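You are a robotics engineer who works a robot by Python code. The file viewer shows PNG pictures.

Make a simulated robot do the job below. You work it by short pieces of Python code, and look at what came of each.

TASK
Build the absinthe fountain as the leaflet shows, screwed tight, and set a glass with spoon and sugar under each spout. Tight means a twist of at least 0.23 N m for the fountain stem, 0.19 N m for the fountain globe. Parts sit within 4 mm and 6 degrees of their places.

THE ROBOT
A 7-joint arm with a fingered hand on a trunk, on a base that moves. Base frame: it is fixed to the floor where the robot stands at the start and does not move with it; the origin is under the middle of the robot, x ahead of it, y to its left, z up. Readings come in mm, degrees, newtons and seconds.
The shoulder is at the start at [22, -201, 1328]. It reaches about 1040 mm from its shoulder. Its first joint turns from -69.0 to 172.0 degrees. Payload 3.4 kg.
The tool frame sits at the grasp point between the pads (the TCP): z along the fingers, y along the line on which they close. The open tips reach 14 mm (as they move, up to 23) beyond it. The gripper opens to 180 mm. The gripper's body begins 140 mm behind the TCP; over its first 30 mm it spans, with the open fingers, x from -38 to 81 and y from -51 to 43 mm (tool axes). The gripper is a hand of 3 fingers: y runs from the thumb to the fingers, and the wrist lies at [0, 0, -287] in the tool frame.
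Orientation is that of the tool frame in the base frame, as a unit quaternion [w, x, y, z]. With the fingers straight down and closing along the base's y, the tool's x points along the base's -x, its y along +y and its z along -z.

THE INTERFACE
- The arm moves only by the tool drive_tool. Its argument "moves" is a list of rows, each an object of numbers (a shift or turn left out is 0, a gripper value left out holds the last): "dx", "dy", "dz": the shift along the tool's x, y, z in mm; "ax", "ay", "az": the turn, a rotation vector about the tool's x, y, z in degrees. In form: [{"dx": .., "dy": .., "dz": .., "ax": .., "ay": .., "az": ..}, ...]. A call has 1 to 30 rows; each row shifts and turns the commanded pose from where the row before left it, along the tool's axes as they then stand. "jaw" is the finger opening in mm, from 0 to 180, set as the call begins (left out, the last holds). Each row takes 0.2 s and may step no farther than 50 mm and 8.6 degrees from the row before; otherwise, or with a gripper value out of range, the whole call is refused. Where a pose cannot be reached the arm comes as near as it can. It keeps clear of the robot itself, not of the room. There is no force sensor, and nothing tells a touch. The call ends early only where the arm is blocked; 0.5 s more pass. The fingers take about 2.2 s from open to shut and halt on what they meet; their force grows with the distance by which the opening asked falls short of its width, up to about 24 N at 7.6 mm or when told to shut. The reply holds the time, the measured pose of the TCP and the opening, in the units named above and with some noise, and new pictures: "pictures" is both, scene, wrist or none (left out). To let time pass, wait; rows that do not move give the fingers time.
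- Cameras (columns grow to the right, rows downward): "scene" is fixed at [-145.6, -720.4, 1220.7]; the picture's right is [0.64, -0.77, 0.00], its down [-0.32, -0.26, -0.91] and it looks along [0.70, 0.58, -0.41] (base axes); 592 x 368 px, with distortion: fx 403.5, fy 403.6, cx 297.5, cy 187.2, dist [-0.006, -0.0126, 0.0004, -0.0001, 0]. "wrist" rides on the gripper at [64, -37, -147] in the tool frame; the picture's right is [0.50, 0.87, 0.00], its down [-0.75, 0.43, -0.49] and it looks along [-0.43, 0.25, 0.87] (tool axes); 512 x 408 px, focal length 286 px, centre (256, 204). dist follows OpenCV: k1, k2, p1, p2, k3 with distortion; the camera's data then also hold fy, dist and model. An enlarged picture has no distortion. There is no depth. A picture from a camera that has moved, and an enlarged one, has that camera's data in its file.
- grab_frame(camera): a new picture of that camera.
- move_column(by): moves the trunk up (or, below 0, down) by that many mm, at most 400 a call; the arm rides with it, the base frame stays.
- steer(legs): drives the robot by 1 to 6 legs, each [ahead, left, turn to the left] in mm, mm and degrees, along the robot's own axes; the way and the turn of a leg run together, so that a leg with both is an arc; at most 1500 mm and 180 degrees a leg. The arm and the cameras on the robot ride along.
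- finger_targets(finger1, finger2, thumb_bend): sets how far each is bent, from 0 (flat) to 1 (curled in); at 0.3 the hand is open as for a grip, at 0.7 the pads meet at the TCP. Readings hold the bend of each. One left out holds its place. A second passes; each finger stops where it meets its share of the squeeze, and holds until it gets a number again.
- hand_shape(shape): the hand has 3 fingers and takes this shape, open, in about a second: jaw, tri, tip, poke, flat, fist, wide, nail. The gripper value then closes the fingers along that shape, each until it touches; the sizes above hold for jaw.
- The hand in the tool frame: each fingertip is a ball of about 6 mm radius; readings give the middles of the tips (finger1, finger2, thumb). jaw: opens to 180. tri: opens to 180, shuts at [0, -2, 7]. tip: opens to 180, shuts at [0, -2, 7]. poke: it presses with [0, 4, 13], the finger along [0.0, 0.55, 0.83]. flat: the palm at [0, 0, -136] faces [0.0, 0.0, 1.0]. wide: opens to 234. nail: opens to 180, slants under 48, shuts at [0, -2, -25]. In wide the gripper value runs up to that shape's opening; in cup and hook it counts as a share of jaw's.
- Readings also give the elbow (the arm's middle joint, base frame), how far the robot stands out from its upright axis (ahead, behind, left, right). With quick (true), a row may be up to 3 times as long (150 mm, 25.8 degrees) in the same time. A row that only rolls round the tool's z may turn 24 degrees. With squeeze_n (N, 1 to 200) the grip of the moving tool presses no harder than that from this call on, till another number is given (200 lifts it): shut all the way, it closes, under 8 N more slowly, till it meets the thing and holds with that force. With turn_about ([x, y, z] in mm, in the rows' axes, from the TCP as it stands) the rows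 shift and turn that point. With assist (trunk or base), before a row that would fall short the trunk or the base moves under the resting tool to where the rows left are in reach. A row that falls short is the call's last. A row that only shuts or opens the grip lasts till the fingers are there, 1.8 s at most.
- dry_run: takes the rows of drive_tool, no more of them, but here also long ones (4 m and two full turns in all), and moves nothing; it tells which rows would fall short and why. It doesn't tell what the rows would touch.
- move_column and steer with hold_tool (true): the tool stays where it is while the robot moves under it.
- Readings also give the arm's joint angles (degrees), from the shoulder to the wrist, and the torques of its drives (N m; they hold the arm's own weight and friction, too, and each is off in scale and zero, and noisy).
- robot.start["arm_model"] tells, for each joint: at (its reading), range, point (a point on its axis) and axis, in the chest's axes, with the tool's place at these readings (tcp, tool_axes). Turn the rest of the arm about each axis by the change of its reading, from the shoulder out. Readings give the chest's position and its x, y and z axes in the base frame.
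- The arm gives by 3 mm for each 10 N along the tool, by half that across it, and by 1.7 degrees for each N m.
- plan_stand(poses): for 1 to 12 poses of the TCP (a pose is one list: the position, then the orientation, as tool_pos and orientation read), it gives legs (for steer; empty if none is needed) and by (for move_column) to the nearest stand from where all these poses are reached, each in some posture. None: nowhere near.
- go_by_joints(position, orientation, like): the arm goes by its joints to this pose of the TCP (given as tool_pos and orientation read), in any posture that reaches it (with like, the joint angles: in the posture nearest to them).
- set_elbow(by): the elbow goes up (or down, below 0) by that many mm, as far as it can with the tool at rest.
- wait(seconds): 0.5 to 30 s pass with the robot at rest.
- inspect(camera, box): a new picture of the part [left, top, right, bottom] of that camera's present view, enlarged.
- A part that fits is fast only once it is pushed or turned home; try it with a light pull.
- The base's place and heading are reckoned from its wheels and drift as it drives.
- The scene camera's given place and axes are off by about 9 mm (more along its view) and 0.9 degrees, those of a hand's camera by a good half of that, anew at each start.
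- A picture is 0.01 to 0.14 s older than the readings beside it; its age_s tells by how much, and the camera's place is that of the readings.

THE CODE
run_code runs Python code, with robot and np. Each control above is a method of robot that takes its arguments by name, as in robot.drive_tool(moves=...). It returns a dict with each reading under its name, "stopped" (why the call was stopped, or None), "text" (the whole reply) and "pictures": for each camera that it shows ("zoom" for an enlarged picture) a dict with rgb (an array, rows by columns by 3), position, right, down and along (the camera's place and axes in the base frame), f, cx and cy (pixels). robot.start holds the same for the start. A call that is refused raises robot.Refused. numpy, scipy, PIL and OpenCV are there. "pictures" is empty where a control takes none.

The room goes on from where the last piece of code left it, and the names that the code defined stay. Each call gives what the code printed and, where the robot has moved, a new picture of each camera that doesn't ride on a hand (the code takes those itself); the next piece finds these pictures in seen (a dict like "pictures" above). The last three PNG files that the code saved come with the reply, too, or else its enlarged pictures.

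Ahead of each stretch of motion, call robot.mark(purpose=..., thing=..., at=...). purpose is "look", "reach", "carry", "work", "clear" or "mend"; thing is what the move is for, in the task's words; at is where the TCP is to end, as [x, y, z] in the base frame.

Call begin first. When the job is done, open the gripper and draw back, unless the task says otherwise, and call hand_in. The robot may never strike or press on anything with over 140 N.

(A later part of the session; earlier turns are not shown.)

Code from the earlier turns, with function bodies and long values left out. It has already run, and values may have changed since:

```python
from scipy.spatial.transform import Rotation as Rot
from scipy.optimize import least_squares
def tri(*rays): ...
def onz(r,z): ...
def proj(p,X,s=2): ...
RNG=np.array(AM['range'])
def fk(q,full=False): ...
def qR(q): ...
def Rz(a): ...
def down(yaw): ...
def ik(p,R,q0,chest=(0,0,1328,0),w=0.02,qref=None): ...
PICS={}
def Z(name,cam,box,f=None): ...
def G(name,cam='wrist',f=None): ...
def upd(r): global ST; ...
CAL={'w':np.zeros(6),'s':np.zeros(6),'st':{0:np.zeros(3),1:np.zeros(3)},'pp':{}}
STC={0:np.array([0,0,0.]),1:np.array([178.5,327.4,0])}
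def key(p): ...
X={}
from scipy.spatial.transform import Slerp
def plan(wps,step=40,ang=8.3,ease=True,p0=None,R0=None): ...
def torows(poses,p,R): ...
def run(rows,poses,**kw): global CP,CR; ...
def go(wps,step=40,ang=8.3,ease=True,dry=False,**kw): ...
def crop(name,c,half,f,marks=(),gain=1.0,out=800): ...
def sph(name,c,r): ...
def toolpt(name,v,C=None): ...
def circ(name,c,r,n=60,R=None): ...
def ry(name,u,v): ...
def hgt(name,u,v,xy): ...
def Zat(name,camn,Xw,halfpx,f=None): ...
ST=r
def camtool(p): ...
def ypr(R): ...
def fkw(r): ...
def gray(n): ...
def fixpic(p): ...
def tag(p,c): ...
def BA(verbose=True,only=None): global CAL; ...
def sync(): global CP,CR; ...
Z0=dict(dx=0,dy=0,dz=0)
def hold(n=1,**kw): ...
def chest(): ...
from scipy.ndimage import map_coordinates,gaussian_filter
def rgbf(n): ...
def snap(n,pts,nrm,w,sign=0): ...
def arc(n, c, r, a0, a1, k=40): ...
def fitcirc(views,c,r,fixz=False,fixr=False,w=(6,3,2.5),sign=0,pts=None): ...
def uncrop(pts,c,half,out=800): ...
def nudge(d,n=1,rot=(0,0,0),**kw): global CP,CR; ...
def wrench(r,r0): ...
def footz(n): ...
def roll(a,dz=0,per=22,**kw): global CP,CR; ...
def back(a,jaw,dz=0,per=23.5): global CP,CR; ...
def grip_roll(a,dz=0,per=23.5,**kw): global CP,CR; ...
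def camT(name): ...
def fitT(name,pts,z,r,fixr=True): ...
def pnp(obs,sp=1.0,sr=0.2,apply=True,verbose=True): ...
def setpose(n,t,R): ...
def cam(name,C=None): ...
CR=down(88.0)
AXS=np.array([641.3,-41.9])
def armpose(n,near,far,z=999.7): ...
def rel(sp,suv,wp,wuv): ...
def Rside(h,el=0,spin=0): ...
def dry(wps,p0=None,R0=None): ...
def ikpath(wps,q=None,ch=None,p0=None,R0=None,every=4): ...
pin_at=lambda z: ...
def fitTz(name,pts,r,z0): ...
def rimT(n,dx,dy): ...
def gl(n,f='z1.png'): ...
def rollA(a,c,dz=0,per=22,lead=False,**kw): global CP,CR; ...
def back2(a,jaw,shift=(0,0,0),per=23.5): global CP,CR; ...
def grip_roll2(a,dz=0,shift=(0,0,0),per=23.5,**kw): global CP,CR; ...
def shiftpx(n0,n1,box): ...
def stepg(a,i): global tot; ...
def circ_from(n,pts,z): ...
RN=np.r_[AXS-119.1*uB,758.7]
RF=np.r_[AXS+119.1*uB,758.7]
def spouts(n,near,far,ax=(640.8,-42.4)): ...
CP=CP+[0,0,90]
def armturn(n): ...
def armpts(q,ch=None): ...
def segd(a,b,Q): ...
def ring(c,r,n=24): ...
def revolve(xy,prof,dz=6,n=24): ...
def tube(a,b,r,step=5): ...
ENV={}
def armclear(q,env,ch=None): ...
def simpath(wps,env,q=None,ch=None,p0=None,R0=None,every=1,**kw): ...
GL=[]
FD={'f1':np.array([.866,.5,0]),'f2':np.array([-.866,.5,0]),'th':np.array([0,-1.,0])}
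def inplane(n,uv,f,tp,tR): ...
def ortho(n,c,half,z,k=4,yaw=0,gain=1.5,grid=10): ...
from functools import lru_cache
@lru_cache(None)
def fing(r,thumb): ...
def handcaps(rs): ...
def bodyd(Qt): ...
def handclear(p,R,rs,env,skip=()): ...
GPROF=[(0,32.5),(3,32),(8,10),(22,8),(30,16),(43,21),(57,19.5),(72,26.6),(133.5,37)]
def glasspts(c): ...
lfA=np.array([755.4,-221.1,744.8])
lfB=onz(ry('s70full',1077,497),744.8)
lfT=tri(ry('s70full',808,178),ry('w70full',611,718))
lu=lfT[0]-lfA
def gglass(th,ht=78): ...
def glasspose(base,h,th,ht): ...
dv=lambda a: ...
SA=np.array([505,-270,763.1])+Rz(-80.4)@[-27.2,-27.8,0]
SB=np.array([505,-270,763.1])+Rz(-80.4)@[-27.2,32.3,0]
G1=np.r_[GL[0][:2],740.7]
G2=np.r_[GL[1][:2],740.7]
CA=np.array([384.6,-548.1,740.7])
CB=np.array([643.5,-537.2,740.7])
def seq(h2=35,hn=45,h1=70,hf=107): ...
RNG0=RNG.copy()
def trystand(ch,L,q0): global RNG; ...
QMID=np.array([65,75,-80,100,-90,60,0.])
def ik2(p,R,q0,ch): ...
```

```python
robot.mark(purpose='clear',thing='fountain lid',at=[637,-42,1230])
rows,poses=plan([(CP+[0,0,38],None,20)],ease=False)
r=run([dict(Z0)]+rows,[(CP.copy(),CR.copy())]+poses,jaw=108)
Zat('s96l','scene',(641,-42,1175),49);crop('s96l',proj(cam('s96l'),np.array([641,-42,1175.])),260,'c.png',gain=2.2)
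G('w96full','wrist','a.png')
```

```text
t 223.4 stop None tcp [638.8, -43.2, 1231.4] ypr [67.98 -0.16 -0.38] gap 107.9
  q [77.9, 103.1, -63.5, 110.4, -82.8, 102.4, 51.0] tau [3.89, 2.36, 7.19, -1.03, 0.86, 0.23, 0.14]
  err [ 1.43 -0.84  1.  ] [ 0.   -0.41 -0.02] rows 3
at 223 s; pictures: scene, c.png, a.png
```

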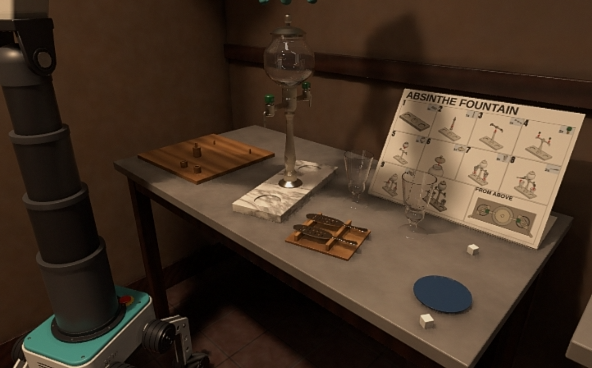

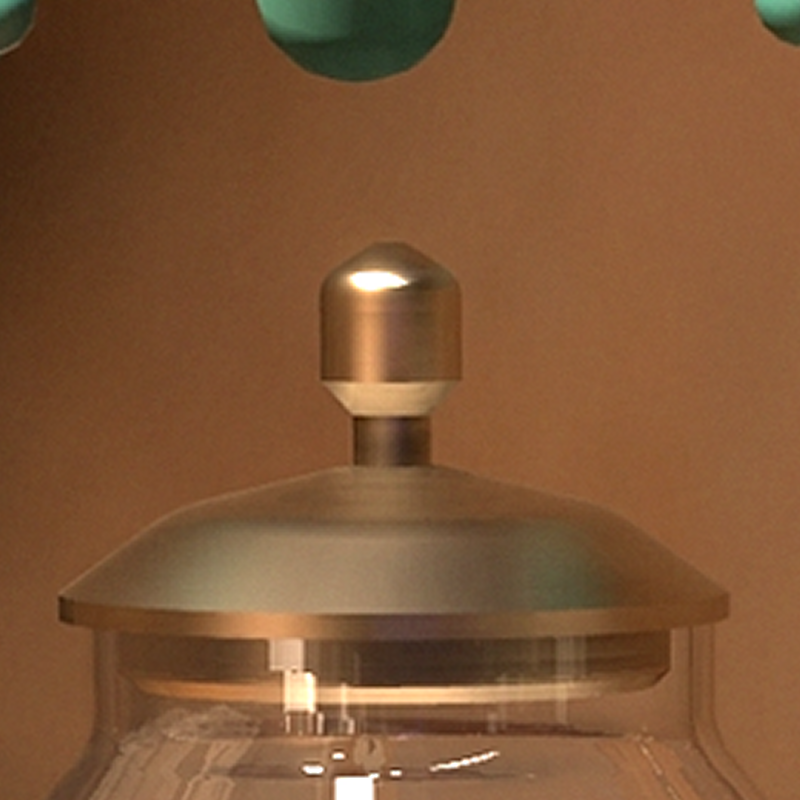

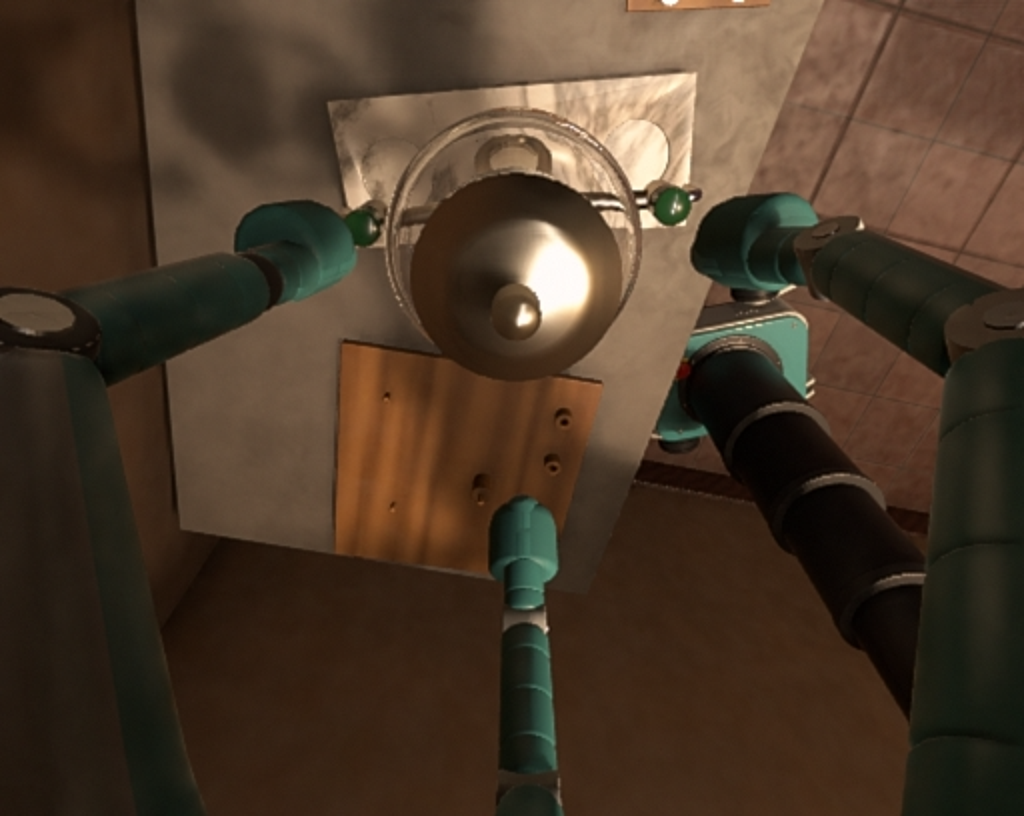

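```python
pG,RG,rG=glasspose(G2,60,40,81);print(pG,rG)
robot.mark(purpose='reach',thing='glass',at=[float(x) for x in pG])
b0=np.array(ST['robot x, y, heading']);CP1,CR1=CP.copy(),CR.copy()
r=robot.steer(legs=[[-222,-356,0]]);upd(r);print(r['robot x, y, heading'],r['stands out'],r['elbow'])
print(r['text'][:300])
```

```text
[ 641.58 -407.6   853.99] 41.8879754783128
t 226.6 stop None tcp [541.5, -441.1, 1231.1] ypr [67.98  0.    0.  ] gap 107.9
  q [77.8, 102.9, -63.5, 110.0, -82.6, 102.7, 50.9] tau [3.9, 2.8, 6.81, -0.8, 0.82, 0.08, 0.04]
[81.1, -72.8, 20.5] [375.0, 276.0, 264.0, 659.0] [249.9, -629.8, 1439.3]
clock: 226.6
tool_pos: [541.5, -441.1, 1231.1]
orientation: [0.0, -0.559, 0.829, 0.0]
finger_gap: 107.9
shape: jaw
bend: [0.46, 0.46, 0.46]
fingertips: [[51.2, 29.9, 8.3], [-51.9, 29.6, 7.1], [0.1, -59.6, 6.5]]
joint angles: [77.8, 102.9, -63.5, 110.0, -82.6, 102.7, 50.9]
joint torques: [3.9, 2.8, 6
at 227 s; pictures: scene
```

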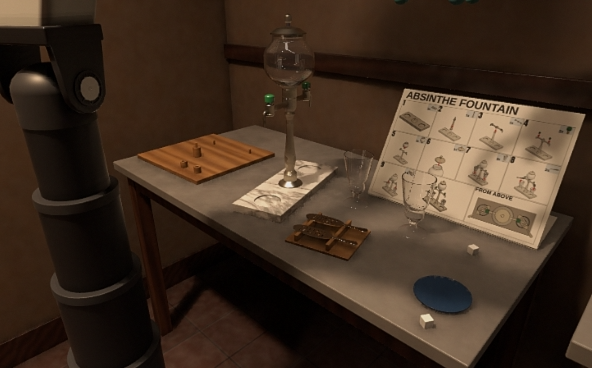

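```python
STAND=2;STC[2]=np.array([81.1,-72.8,0]);CAL['st'][2]=np.zeros(3)
G('w97full','wrist','a.png')
Z('w97a','wrist',(130,0,400,215),'b.png');Z('w97b','wrist',(130,130,400,345),'c.png')
```

```text
at 227 s; pictures: a.png, b.png, c.png
```

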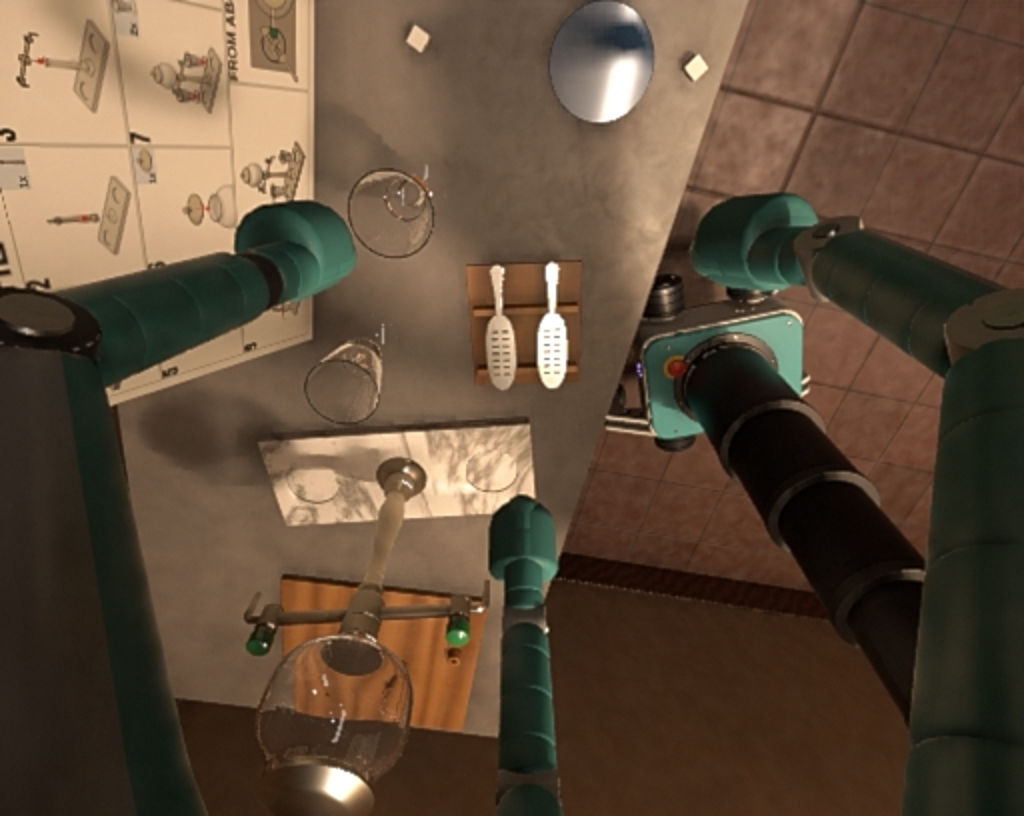

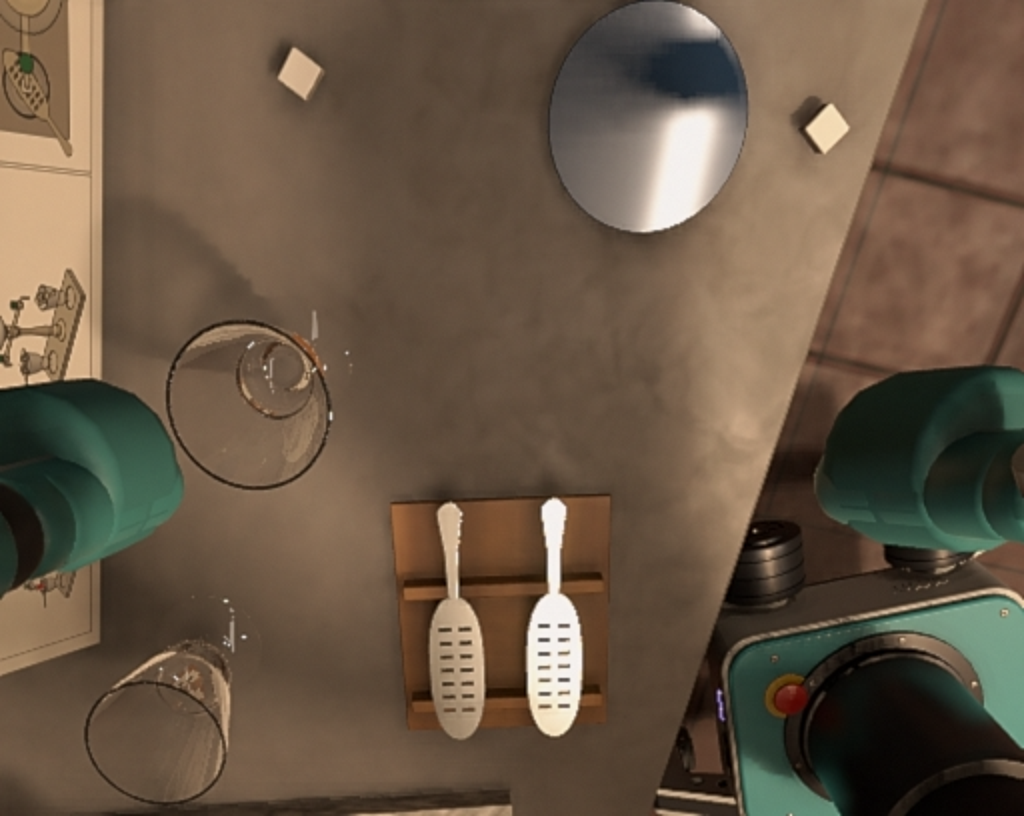

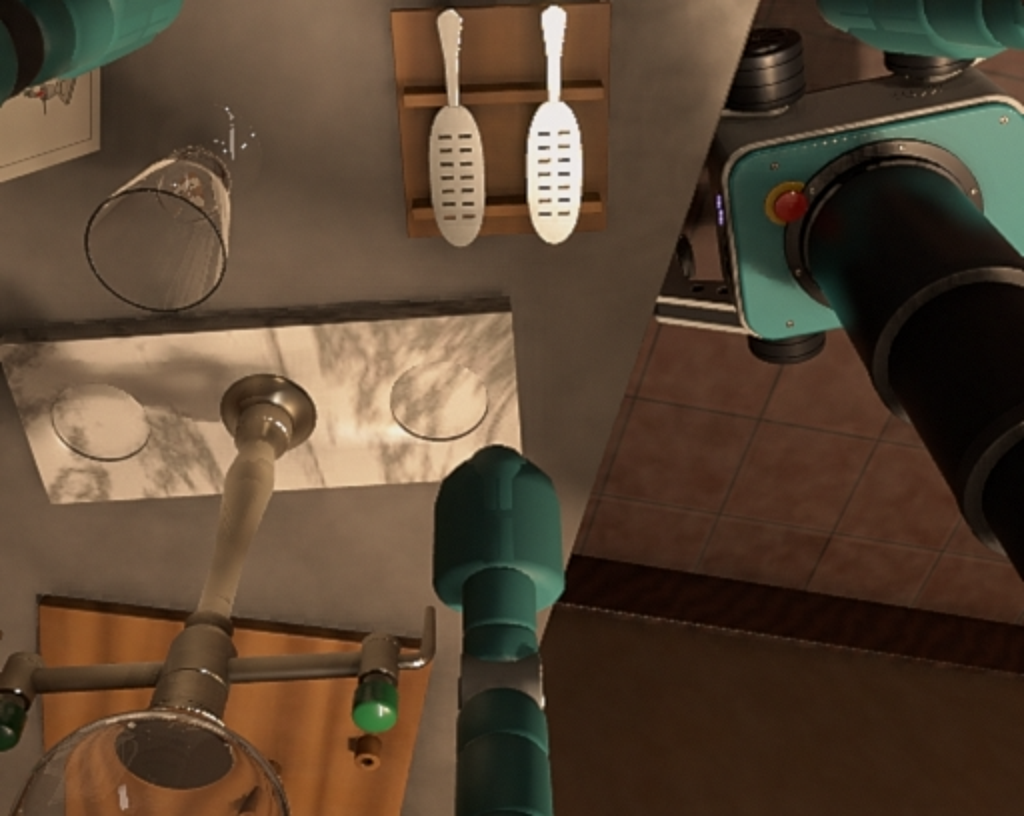

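```python
Z('w97c','wrist',(115,195,285,330),'a.png')
obs=[('w97a','cA',(827,128)),('w97a','cB',(299,73)),('w97a','r2',(611,496)),('w97a','r3',(391,503)),('w97b','r1',(607,228)),('w97b','b2',(512,312)),('w97b','b4',(52,503)),('w97b',np.r_[RN[:2],761.7],(439,400)),('w97b',np.r_[RF[:2],761.7],(100,422)),('w97a',SA,(554,665)),('w97a',SB,(457,669))]
def standfit(obs,verbose=True):
    p=PICS[obs[0][0]];t1,R1=camtool(p['rep']);t0=(p['tp']+t1)/2;R0=Rot.from_matrix([p['tR'],R1]).mean().as_matrix();c=STC[p['stand']]
    def f(x):
        t=Rz(x[2])@(t0+x[3:6]-c)+c+[x[0],x[1],0];R=Rz(x[2])@Rot.from_rotvec(np.radians(x[6:])).as_matrix()@R0;r=[]
        for n,P_,uv in obs:
            Pw=X[P_] if isinstance(P_,str) else np.array(P_,float);cm=camT(n);Pt=R.T@(Pw-t);sc=2*cm['f']/((Pt-cm['position'])@cm['along'])
            r.append((proj(cm,Pt)-np.array(uv))/np.hypot(1.0,0.5*sc))
        return np.r_[np.concatenate(r),x[:3]/[15,15,2],x[3:6]/1.,x[6:]/.15]
    o=least_squares(f,np.zeros(9),loss='soft_l1');print('stand',o.x,'res',o.fun[:-9].round(1));return o.x
xs=standfit(obs)
```

```text
stand [ 3.63  1.34 -0.28  0.02  0.01  0.39  0.01  0.03 -0.  ] res [ 1.1 -0.8  3.4 -0.2 -0.8 -1.5 -0.5  0.2 -1.7  0.6 -0.2 -0.9  0.7 -0.2 -0.6  1.1  1.4  0.8 -0.2  0.6 -0.4  0.3]
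at 227 s; pictures: a.png
```

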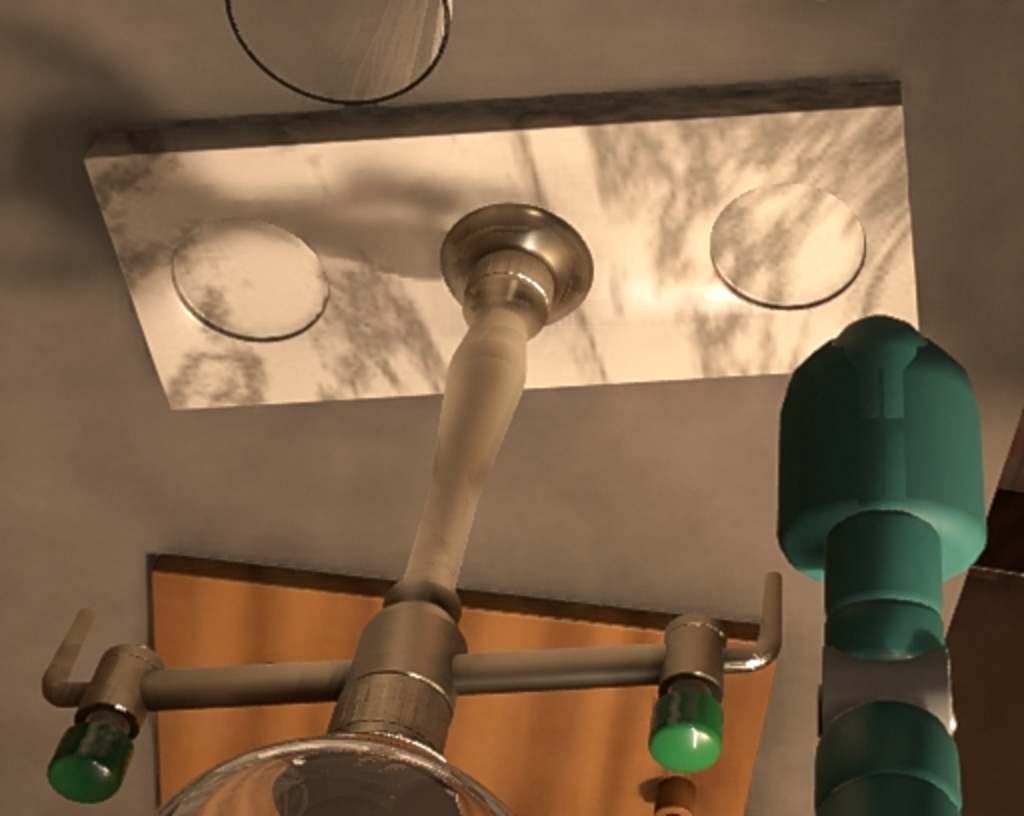

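```python
obs+= [('w97c','b3',(84,158)),('w97c','b2',(902,105)),('w97c','b4',(171,410)),('w97c',np.r_[RN[:2],761.7],(788,246)),('w97c',np.r_[RF[:2],761.7],(251,279))]
xs=standfit([o for o in obs if o[1] is not 'cB'] if 0 else [o for o in obs if not(isinstance(o[1],str) and o[1]=='cB')]+[('w97a',np.r_[CB[:2],756.],(299,73))])
CAL['st'][2]=xs[:3].copy()
def tomap(p,R=None):
    s=CAL['st'][STAND];c=STC[STAND];q=Rz(s[2])@(np.array(p,float)-c)+c+[s[0],s[1],0]
    return q if R is None else (q,Rz(s[2])@R)
def now(): return tomap(ST['tool_pos'],qR(ST['orientation']))
def run(rows,poses,**kw):
    global CP,CR
    for i in range(0,len(rows),30):
        r=robot.drive_tool(moves=rows[i:i+30],**kw); CP,CR=poses[min(i+30,len(rows))-1]
        if r['stopped']: break
    upd(r);p,R=now()
    print('  err',p-CP,np.degrees(Rot.from_matrix(R@CR.T).as_rotvec()),'rows',len(rows),'elbow',r['elbow'])
    if r['stopped']: print(r['text'])
    return r
def chest():
    c=tomap(ST['chest position']);return (c[0],c[1],c[2],ST['robot x, y, heading'][2]+CAL['st'][STAND][2])
p_a=np.array(ST['tool_pos'])
r=robot.move_column(by=-180);upd(r);print(r['chest position'],r['elbow'],r['trunk travel left (down, up)'],np.array(r['tool_pos'])-p_a)
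G('w98full','wrist','a.png')
```

```text
code154:3: SyntaxWarning: "is not" with 'str' literal. Did you mean "!="?
  xs=standfit([o for o in obs if o[1] is not 'cB'] if 0 else [o for o in obs if not(isinstance(o[1],str) and o[1]=='cB')]+[('w97a',np.r_[CB[:2],756.],(299,73))])
stand [ 3.62  1.19 -0.2   0.02  0.01  0.34 -0.03  0.06 -0.  ] res [ 1.4 -0.5 -0.7 -1.4 -0.4  0.1 -1.8  0.7 -0.4 -0.8 -0.1 -0.2 -0.9  1.2  0.8  0.8 -0.3  0.7 -0.4  0.3  0.5  0.3  0.6 -1.1  1.3 -1.5 -1.3  0.7 -0.   1.4  2.1
 -0.8]
t 229.5 stop None tcp [541.7, -440.9, 1050.9] ypr [67.98  0.    0.  ] gap 107.9
  q [45.2, 115.8, -42.1, 111.9, -71.8, 86.2, 46.1] tau [2.64, 9.32, 6.72, -2.07, 0.76, 0.01, 0.08]
[97.3, -74.0, 1230.8] [228.4, -612.7, 1354.8] [-339.0, 204.0] [   0.2    0.2 -180.2]
at 229 s; pictures: scene, a.png
```

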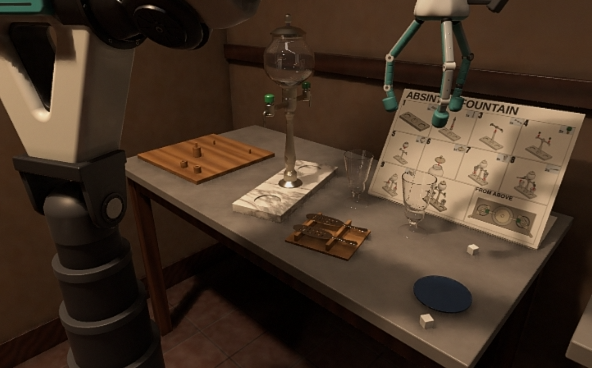

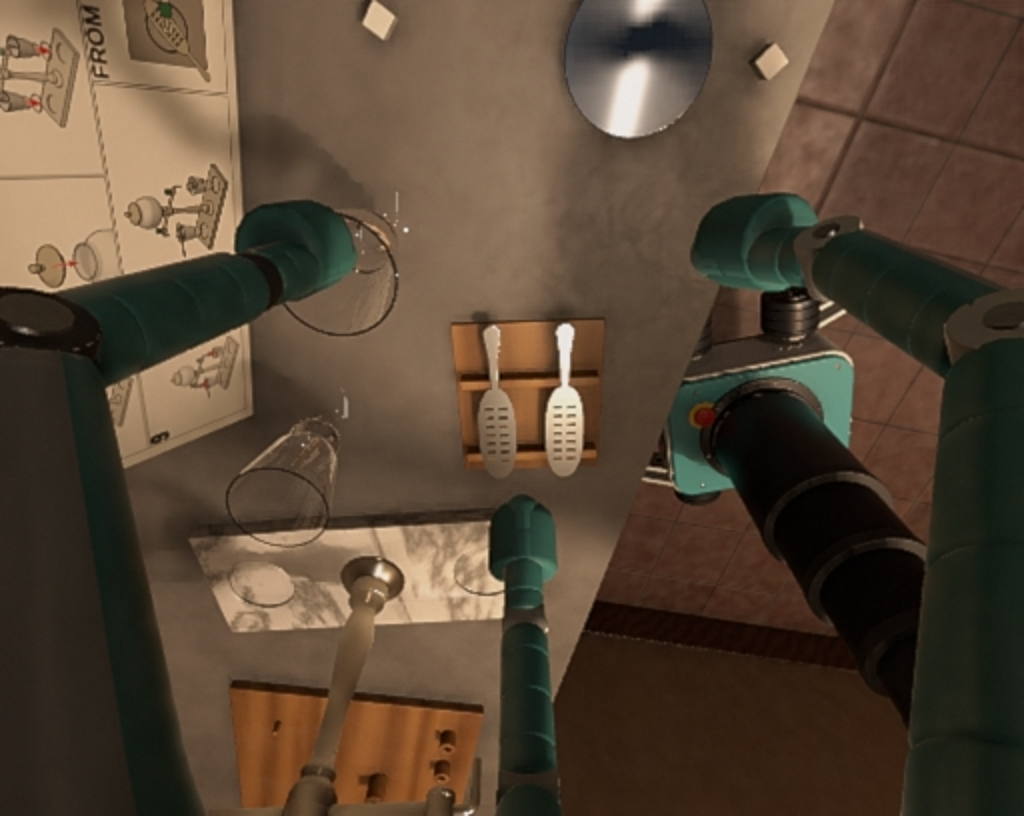

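```python
CP,CR=now();CR=down(ypr(CR)[0]+0.1);print(CP,ypr(CR))
pnp([o for o in obs if not(isinstance(o[1],str) and o[1]=='cB')])
def darkring(n,c,r,a0=-180,a1=180,k=48,w=5,mask=None):
    P0,N=arc(n,c,r,a0,a1,k);im=rgbf(n).sum(2);ts=np.arange(-w,w+.01,.25);out=[]
    for q,d in zip(P0,N):
        if mask is not None and not mask(q): continue
        xy=(q[None]+ts[:,None]*d[None])/2-.5
        if xy.min()<1 or xy[:,0].max()>im.shape[1]-2 or xy[:,1].max()>im.shape[0]-2: continue
        v=gaussian_filter(map_coordinates(im,[xy[:,1],xy[:,0]],order=1),2);i=v.argmin()
        if 2<i<len(ts)-3 and min(v[:i].max(),v[i:].max())-v[i]>0.12*v.mean(): out.append(q+ts[i]*d)
    return np.array(out)
for i,(c0,views) in enumerate(((GL[0],['s92g1','w97b','w0glass']),(GL[1],['s92g2','w97a','w0glass']))):
    E=[(n,darkring(n,c0,36,w=6)) for n in views];print([len(e) for n,e in E])
    c,r_,_=fitcirc(None,c0,36,pts=E);GL[i]=c
    for n,e in E: print('   ',n,circ_from(n,e,874.2))
G1=np.r_[GL[0][:2],740.7];G2=np.r_[GL[1][:2],740.7]
ENV['G1']=glasspts(G1);ENV['G2']=glasspts(G2)
H2,HN=62,90
pG,RG,rG=glasspose(G2,H2,40,81);pN,RNg,_=glasspose(RN,HN,40,81)
pre=pG-55*RG[:,2]
wpa=[(pG-130*RG[:,2]+[0,0,20],Slerp([0,1],Rot.from_matrix([CR,RG]))(0.8).as_matrix()),(pre,RG,25)]
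q=simpath(wpa,ENV,every=2)
q=simpath([(pG,RG)],ENV,q=q,p0=pre,R0=RG,every=3)
wpc=[(pG+[0,0,30],RG,15),(np.r_[540,-300,pN[2]+28],glasspose(RN,76,40,81)[1]),(pN+[0,-60,20],RNg),(pN+[0,0,16],RNg,25)]
q=simpath(wpc,ENV,q=q,p0=pG,R0=RG,every=2)
go(wpa,dry=True)
```

```text
[ 544.01 -441.35 1050.9 ] [67.88  0.    0.  ]
pnp tool [ 544.64 -441.71 1230.4 ] [67.84  0.05  0.07] d [ 0.42  0.29  0.37 -0.05  0.07  0.04] res [ 2.4 -0.5 -0.5 -1.7 -0.1  0.  -2.   0.9 -0.4 -0.9 -0.3 -0.3 -1.   1.4  0.8  0.8 -0.1  0.8 -0.3  0.3  0.5 -0.   0.9 -1.4  1.4 -2.1 -1.7  0.9 -0.2  1.6]
[35, 37, 44]
circle [ 689.53 -224.1   873.39] 35.95 rms 1.1 118
    s92g1 (array([ 687.38, -225.44,   35.84]), np.float64(0.14))
    w97b (array([ 688.49, -223.79,   36.  ]), np.float64(0.2))
    w0glass (array([ 689.04, -224.97,   36.01]), np.float64(0.2))
[47, 47, 33]
circle [ 645.34 -402.28  873.25] 36.05 rms 0.95 129
    s92g2 (array([ 643.11, -403.32,   35.87]), np.float64(0.19))
    w97a (array([ 644.8 , -401.94,   36.  ]), np.float64(0.12))
    w0glass (array([ 644.78, -403.12,   35.88]), np.float64(0.1))
   0 [ 547. -447. 1051.] [ 44. 115. -46. 109. -71.  86.  46.] elbow [ 235. -610. 1353.] e 0.0 (343, 'wrist', 'lid')
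   2 [ 558. -464. 1045.] [ 45. 116. -52. 102. -64.  83.  51.] elbow [ 232. -611. 1350.] e 0.0 (341, 'wrist', 'G2')
   4 [ 570. -474. 1032.] [ 46. 115. -58.  97. -57.  80.  57.] elbow [ 230. -613. 1344.] e 0.0 (330, 'wrist', 'G2')
   6 [ 582. -479. 1015.] [ 47. 115. -65.  93. -50.  75.  63.] elbow [ 228. -615. 1338.] e 0.0 (315, 'wrist', 'G2')
   8 [ 594. -480.  993.] [ 49. 115. -73.  92. -42.  68.  69.] elbow [ 224. -617. 1332.] e 0.0 (296, 'wrist', 'G2')
   10 [ 605. -480.  970.] [ 50. 115. -81.  92. -34.  61.  75.] elbow [ 219. -620. 1325.] e 0.0 (275, 'wrist', 'G2')
   12 [ 617. -461.  932.] [ 52. 114. -88.  95. -29.  51.  79.] elbow [ 225. -622. 1312.] e 0.0 (233, 'wrist', 'G2')
   14 [ 626. -438.  896.] [ 53. 111. -94.  98. -24.  41.  81.] elbow [ 233. -624. 1298.] e 0.0 (190, 'wrist', 'G2')
  min (190, 'wrist', 'G2', 14)
   0 [ 635. -422.  875.] [ 53. 108. -96.  98. -24.  38.  80.] elbow [ 248. -624. 1286.] e 0.0 (163, 'wrist', 'G2')
   1 [ 643. -407.  854.] [ 53. 105. -97.  98. -24.  35.  80.] elbow [ 264. -622. 1273.] e 0.0 (135, 'wrist', 'G2')
  min (135, 'wrist', 'G2', 1)
   0 [ 643. -407.  863.] [ 53. 106. -96.  98. -25.  36.  81.] elbow [ 261. -623. 1277.] e 0.0 (142, 'wrist', 'G2')
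   2 [ 640. -405.  887.] [ 52. 108. -92.  99. -27.  39.  84.] elbow [ 254. -623. 1286.] e 0.0 (160, 'wrist', 'G2')
   4 [ 578. -354.  897.] [ 51. 112. -92. 111. -31.  37.  83.] elbow [ 230. -623. 1307.] e 0.0 (168, 'wrist', 'G2')
   6 [ 537. -284.  900.] [ 48. 111. -89. 119. -38.  34.  88.] elbow [ 240. -621. 1309.] e 0.0 (168, 'wrist', 'G2')
   8 [ 528. -203.  896.] [ 44. 103. -79. 122. -52.  33. 103.] elbow [ 289. -616. 1276.] e 0.0 (164, 'wrist', 'G2')
   10 [ 525. -130.  892.] [ 46.  91. -73. 121. -66.  39. 119.] elbow [ 341. -600. 1219.] e 0.0 (159, 'wrist', 'globe')
   12 [525. -81. 889.] [ 48.  83. -72. 121. -77.  41. 133.] elbow [ 375. -580. 1184.] e 0.0 (113, 'wrist', 'armN')
   13 [525. -71. 888.] [ 49.  81. -72. 121. -79.  41. 136.] elbow [ 382. -575. 1178.] e 0.0 (103, 'wrist', 'armN')
  min (103, 'wrist', 'armN', 13)
15 every row is in reach
fingertips at the last pose, as now bent (base frame): [[591.0, -389.0, 909.0], [683.0, -438.0, 910.0], [605.0, -475.0, 852.0]]
at 229 s; pictures: scene
```

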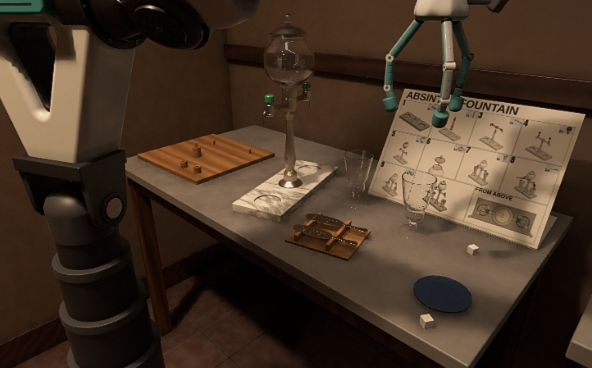

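```python
G1=np.array([688.6,-224.4,740.7]);G2=np.array([644.6,-402.5,740.7]);ENV['G1']=glasspts(G1);ENV['G2']=glasspts(G2)
def handpath(wps,rs,env,p0=None,R0=None,**kw):
    rows,poses=plan(wps,p0=p0,R0=R0,**kw);out=[handclear(p,R,rs,env) for p,R in poses];i=int(np.argmin([o[0] for o in out]));print('  hand min',out[i],i,len(out),'last',out[-1])
H2=88;HN=90
pG,RG,rG=glasspose(G2,H2,40,81);pN,RNg,_=glasspose(RN,HN,40,81)
pre=pG-55*RG[:,2]
wpa=[(pG-125*RG[:,2]+[-12,0,12],Slerp([0,1],Rot.from_matrix([CR,RG]))(0.85).as_matrix()),(pre,RG,25)]
q=simpath(wpa,ENV,every=3);handpath(wpa,60,ENV)
q=simpath([(pG,RG)],ENV,q=q,p0=pre,R0=RG,every=3);handpath([(pG,RG)],60,ENV,p0=pre,R0=RG,step=8)
E2={k:v for k,v in ENV.items() if k!='G2'}
wpc=[(pG+[-2,2,26],RG,15),(np.r_[545,-290,pN[2]+26],RNg),(pN+[0,-60,18],RNg),(pN+[0,0,14],RNg,25)]
q=simpath(wpc,E2,q=q,p0=pG,R0=RG,every=3);handpath(wpc,42,E2,p0=pG,R0=RG)
go(wpa,dry=True)
```

```text
0 [ 551. -449. 1049.] [ 44. 115. -46. 107. -71.  86.  45.] elbow [ 240. -610. 1350.] e 0.0 (343, 'wrist', 'G2')
   3 [ 588. -478. 1025.] [ 42. 109. -51.  90. -61.  87.  50.] elbow [ 269. -612. 1322.] e 0.0 (310, 'wrist', 'leaflet')
   6 [ 616. -487.  990.] [ 40. 104. -59.  78. -49.  84.  57.] elbow [ 290. -613. 1295.] e 0.0 (257, 'wrist', 'leaflet')
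   9 [ 634. -483.  947.] [ 39. 102. -69.  73. -35.  78.  62.] elbow [ 300. -613. 1276.] e 0.0 (223, 'wrist', 'leaflet')
   12 [ 643. -443.  896.] [ 38.  99. -75.  77. -28.  68.  65.] elbow [ 310. -611. 1259.] e 0.0 (186, 'wrist', 'G2')
  min (186, 'wrist', 'G2', 12)
  hand min (np.float64(33.0), 'f1d', 'G2') 12 13 last (np.float64(33.0), 'f1d', 'G2')
   0 [ 644. -425.  875.] [ 37.  97. -75.  79. -28.  64.  65.] elbow [ 316. -610. 1250.] e 0.0 (158, 'wrist', 'G2')
   1 [ 644. -408.  854.] [ 37.  95. -76.  80. -29.  61.  65.] elbow [ 322. -608. 1240.] e 0.0 (131, 'wrist', 'G2')
  min (131, 'wrist', 'G2', 1)
  hand min (np.float64(10.8), 'f2d', 'G2') 5 8 last (np.float64(13.7), 'thd', 'G2')
   0 [ 644. -407.  862.] [ 37.  96. -76.  80. -29.  61.  66.] elbow [ 320. -608. 1244.] e 0.0 (182, 'wrist', 'leaflet')
   3 [ 612. -378.  890.] [ 38. 102. -76.  92. -30.  58.  69.] elbow [ 297. -614. 1276.] e 0.0 (223, 'wrist', 'leaflet')
   6 [ 541. -274.  898.] [ 36. 107. -76. 113. -36.  43.  80.] elbow [ 281. -614. 1302.] e 0.0 (232, 'wrist', 'G1')
   9 [ 526. -159.  892.] [ 34.  95. -65. 121. -59.  37. 110.] elbow [ 326. -606. 1244.] e 0.0 (184, 'wrist', 'G1')
   12 [525. -81. 887.] [ 39.  82. -62. 121. -78.  42. 134.] elbow [ 372. -580. 1175.] e 0.0 (112, 'wrist', 'armN')
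   13 [525. -71. 886.] [ 40.  81. -62. 121. -80.  43. 136.] elbow [ 378. -575. 1168.] e 0.0 (103, 'wrist', 'armN')
  min (103, 'wrist', 'armN', 13)
  hand min (np.float64(26.7), 'f2m', 'armN') 13 14 last (np.float64(26.7), 'f2m', 'armN')
13 every row is in reach
fingertips at the last pose, as now bent (base frame): [[590.0, -413.0, 909.0], [694.0, -417.0, 909.0], [640.0, -485.0, 852.0]]
at 229 s; pictures: scene
```

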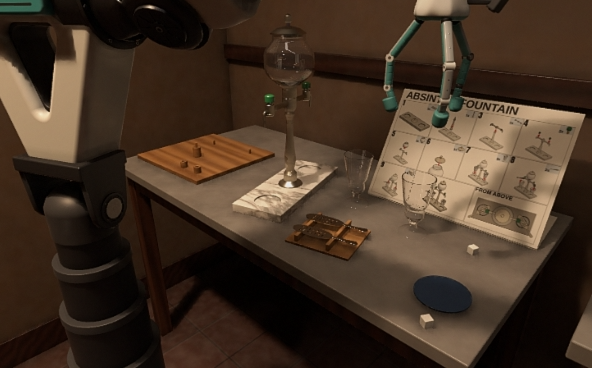

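```python
robot.mark(purpose='reach',thing='glass',at=[float(x) for x in pG])
r=go(wpa);R_free=r
G('w99full','wrist','a.png');Zat('s99g','scene',G2+[0,-20,110],75,'b.png')
```

```text
t 232.6 stop None tcp [642.2, -442.9, 895.5] ypr [-2.   -0.13 39.88] gap 107.9
  q [38.5, 100.1, -71.9, 79.3, -29.0, 66.4, 66.3] tau [4.7, 13.68, 6.3, -1.49, 0.93, 0.32, 0.13]
  err [ 1.31 -0.85 -0.62] [-0.12 -0.12 -0.2 ] rows 13 elbow [300.8, -615.8, 1265.4]
at 233 s; pictures: scene, a.png, b.png
```

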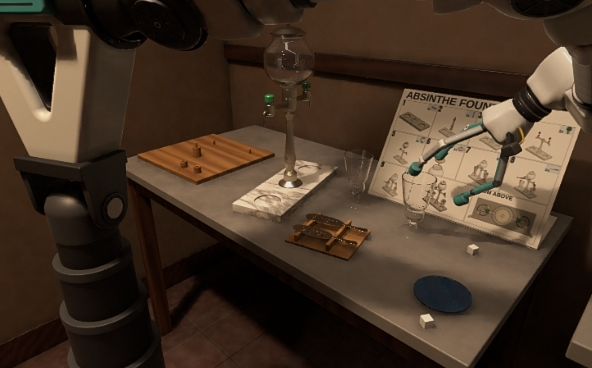

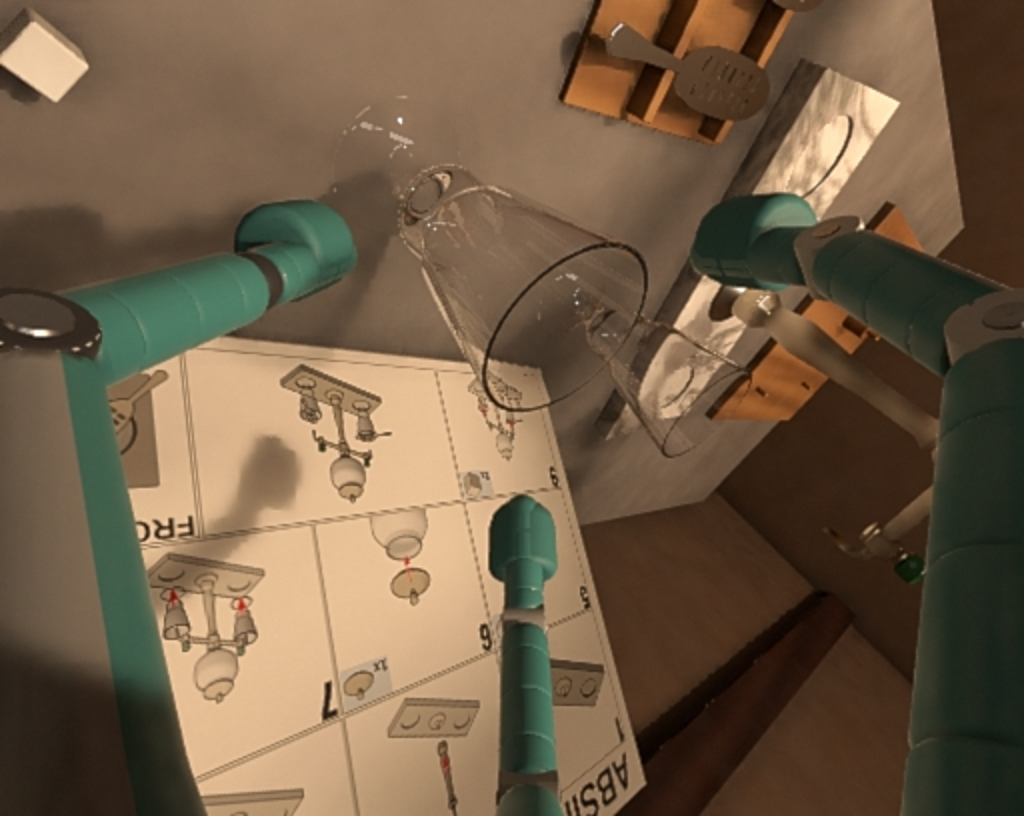

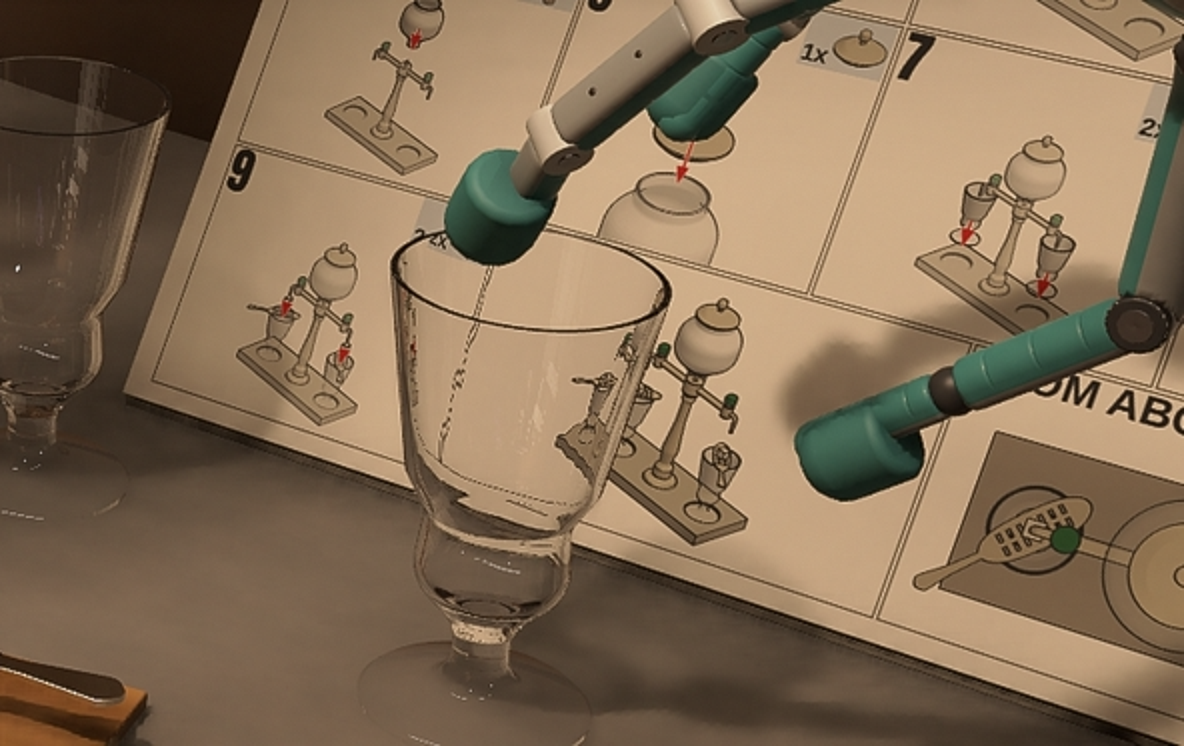

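```python
def circ3(c,nrm,r,n=72):
    nrm=np.array(nrm,float)/np.linalg.norm(nrm);a=np.cross(nrm,[.9,.1,.3]);a/=np.linalg.norm(a);b=np.cross(nrm,a)
    t=np.linspace(0,2*np.pi,n,endpoint=False);return np.array(c)+r*(np.cos(t)[:,None]*a+np.sin(t)[:,None]*b)
def projN(cm,Q):
    d=Q-cm['position'];z=d@cm['along'];return np.c_[(d@cm['right']/z*cm['f']+cm['cx'])*2,(d@cm['down']/z*cm['f']+cm['cy'])*2]
def darkpts(n,P0,w=8,thr=.12,mask=None):
    T=np.roll(P0,-1,0)-np.roll(P0,1,0);N=np.c_[T[:,1],-T[:,0]];N/=np.linalg.norm(N,axis=1)[:,None]
    rgb=rgbf(n);im=rgb.sum(2);ts=np.arange(-w,w+.01,.25);out=[]
    for q,d in zip(P0,N):
        if mask is not None and not mask(q): continue
        xy=(q[None]+ts[:,None]*d[None])/2-.5
        if xy.min()<1 or xy[:,0].max()>im.shape[1]-2 or xy[:,1].max()>im.shape[0]-2: continue
        ii=np.round(xy).astype(int);px=rgb[ii[:,1],ii[:,0]]
        if (px[:,1]>px[:,0]*1.1+3).mean()>.1: continue   # teal fingers
        v=gaussian_filter(map_coordinates(im,[xy[:,1],xy[:,0]],order=1),4);i=v.argmin()
        if 2<i<len(ts)-3 and min(v[:i].max(),v[i:].max())-v[i]>thr*v.mean(): out.append(q+ts[i]*d)
    return np.array(out)
def curvedist(Pc,e):
    D=((e[:,None]-Pc[None])**2).sum(2);i=D.argmin(1);T=Pc[(i+1)%len(Pc)]-Pc[i-1];N=np.c_[T[:,1],-T[:,0]];N/=np.linalg.norm(N,axis=1)[:,None]
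    return ((e-Pc[i])*N).sum(1)
def rimfit(views,c,nrm,r=36.0,free=False,ws=(25,10,6),sn=10.):
    """views: list of (picture, camera dict); circle of known radius, in the cameras' frame"""
    c=np.array(c,float);nrm=np.array(nrm,float);a=np.cross(nrm,[1,0,0]);a/=np.linalg.norm(a);b=np.cross(nrm,a);x=np.r_[c,0,0]
    nn=lambda x:nrm+np.radians(x[3])*a+np.radians(x[4])*b
    for w in ws:
        E=[darkpts(n,projN(cm,circ3(x[:3],nn(x),r)),w*(1 if PICS[n]['cam']=='wrist' else .6)) for n,cm in views]
        f=lambda x:np.r_[np.concatenate([curvedist(projN(cm,circ3(x[:3],nn(x),r,360)),e) for (n,cm),e in zip(views,E) if len(e)]),x[3:]/(sn if free else .001)]
        s=least_squares(f,x,loss='soft_l1',f_scale=.7,diff_step=None,x_scale=1.0,max_nfev=30);x=s.x
    print('  rim',x[:3].round(2),'tilt',x[3:].round(2),'n',[len(e) for e in E],'rms',np.median(np.abs(s.fun)).round(2));return x[:3],nn(x)/np.linalg.norm(nn(x)),E
def zoomT(name,Pt,half):
    cm=camT('w99full');u=proj(cm,np.array(Pt,float),1);hy=half*408/512;u[0]=np.clip(u[0],half,512-half);u[1]=np.clip(u[1],hy,408-hy)
    return Z(name,'wrist',[u[0]-half,u[1]-hy,u[0]+half,u[1]+hy])
up=CR.T@[0,0,1];c0=CR.T@(G2+[0,0,133]-CP);zoomT('w99r',c0,65)
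c,nn,E=rimfit([('w99r',camT('w99r'))],c0,up);print('expected',c0,'diff world',CR@(c-c0))
c_,nn_,E=rimfit([('w99r',camT('w99r'))],c,up,free=True,ws=(6,))
crop('w99r',(512,408),408,'a.png',marks=[E[0]],gain=1.3)
tp_,tR_=now();crop('s99g',(620,330),330,'b.png',marks=[sph('s99g',tp_+tR_@np.array(t),6) for t in ST['fingertips']],gain=1.3)
```

```text
rim [ 0.27 20.34 46.12] tilt [0. 0.] n [41] rms 1.15
expected [ 0.   16.53 43.13] diff world [-0.1   4.84  0.17]
  rim [ 0.15 20.28 46.73] tilt [ 0.78 -0.03] n [40] rms 0.41
at 233 s; pictures: a.png, b.png
```

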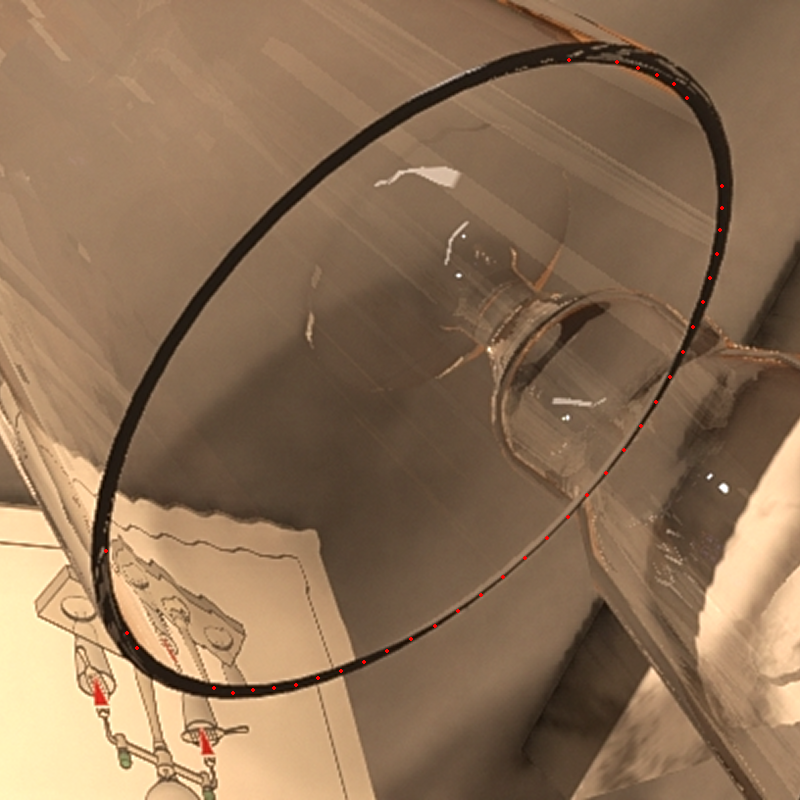

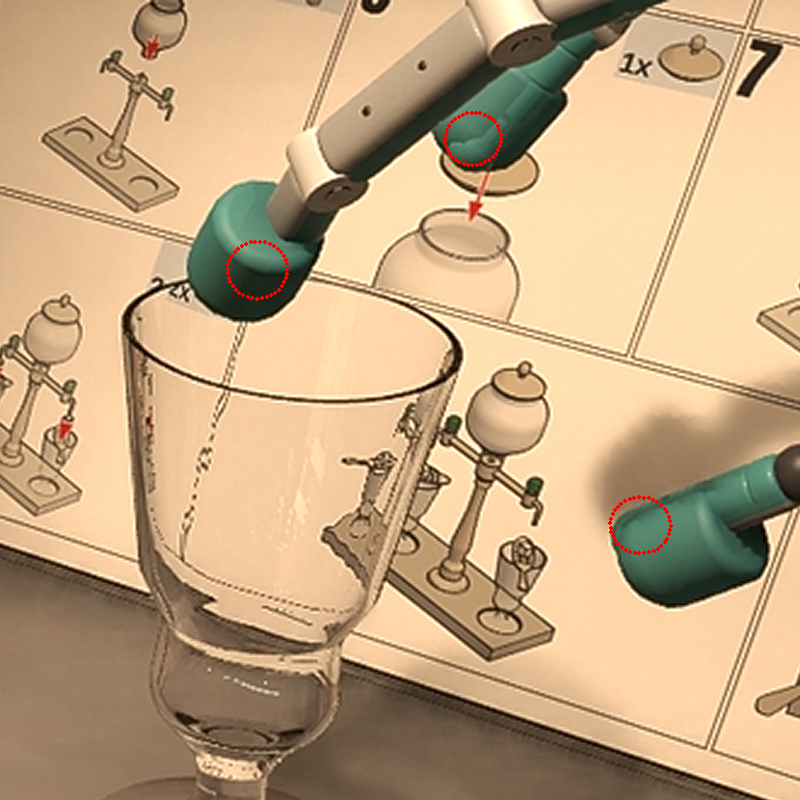

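```python
def darkpts(n,P0,w=8,thr=.25,mask=None):
    T=np.roll(P0,-1,0)-np.roll(P0,1,0);N=np.c_[T[:,1],-T[:,0]];N/=np.linalg.norm(N,axis=1)[:,None]
    rgb=rgbf(n);im=rgb.sum(2);ts=np.arange(-w,w+.01,.25);out=[]
    for q,d in zip(P0,N):
        if mask is not None and not mask(q): continue
        xy=(q[None]+ts[:,None]*d[None])/2-.5
        if xy.min()<1 or xy[:,0].max()>im.shape[1]-2 or xy[:,1].max()>im.shape[0]-2: continue
        ii=np.round(xy).astype(int);px=rgb[ii[:,1],ii[:,0]].astype(float)
        if (px[:,1]>px[:,0]*1.15+4).mean()>.1: continue   # teal fingers
        v=gaussian_filter(map_coordinates(im,[xy[:,1],xy[:,0]],order=1),2);i=v.argmin()
        if not 1<i<len(ts)-2: continue
        hl,hr=v[:i].max(),v[i:].max()
        if min(hl,hr)-v[i]<thr*min(hl,hr): continue
        a=i;b=i
        while a>0 and v[a]<(min(hl,2.5*hr)+v[i])/2: a-=1
        while b<len(v)-1 and v[b]<(min(hr,2.5*hl)+v[i])/2: b+=1
        out.append(q+(ts[a]+ts[b])/2*d)
    return np.array(out)
c,nn,E=rimfit([('w99r',camT('w99r'))],c0,up,ws=(30,18,16));print('expected',c0,'diff world',CR@(c-c0))
c_,nn_,E=rimfit([('w99r',camT('w99r'))],c,up,free=True,ws=(16,))
crop('w99r',(512,408),408,'a.png',marks=[E[0]],gain=1.3)
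```

```text
rim [ 1.22 19.11 43.34] tilt [0. 0.] n [69] rms 1.08
expected [ 0.   16.53 43.13] diff world [-1.15  2.15  1.51]
  rim [ 0.96 19.35 44.07] tilt [0.45 0.18] n [69] rms 0.48
at 233 s; pictures: a.png
```

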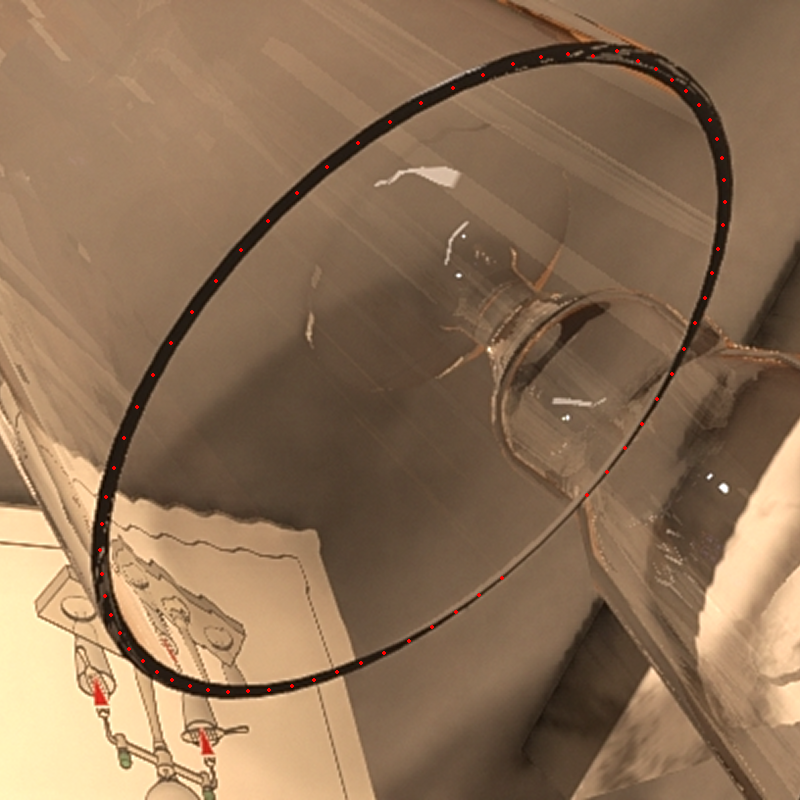

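```python
pG2=pG+[-1.0,1.6,0.8]
r=go([(pG2,RG,20)])
G('w100full','wrist','a.png');c0=RG.T@(G2+[0,0,133]-pG);zoomT('w100r',c0,90)
c,nn,E=rimfit([('w100r',camT('w100r'))],c0,up,ws=(30,18,16));print('expected',c0,'diff world',CR@(c-c0))
cA_,nA_,E=rimfit([('w100r',camT('w100r'))],c,up,free=True,ws=(16,))
Zat('s100g','scene',G2+[0,0,70],62,'b.png');crop('w100r',(512,408),408,'c.png',marks=[E[0]],gain=1.3)
```

```text
t 234.6 stop None tcp [641.3, -407.6, 855.4] ypr [-1.96 -0.02 40.13] gap 107.9
  q [37.0, 97.0, -73.2, 82.3, -29.5, 59.9, 66.8] tau [5.56, 12.85, 6.35, -1.48, 0.93, 0.52, 0.01]
  err [ 0.31 -2.47  0.61] [ 0.13 -0.02 -0.16] rows 4 elbow [311.5, -612.5, 1247.7]
  rim [ -1.06  17.92 -10.08] tilt [0. 0.] n [56] rms 0.57
expected [  0.    16.53 -11.87] diff world [ 1.14  2.17 -0.48]
  rim [-1.16 18.02 -9.89] tilt [0.23 0.06] n [56] rms 0.3
at 235 s; pictures: scene, a.png, b.png, c.png
```

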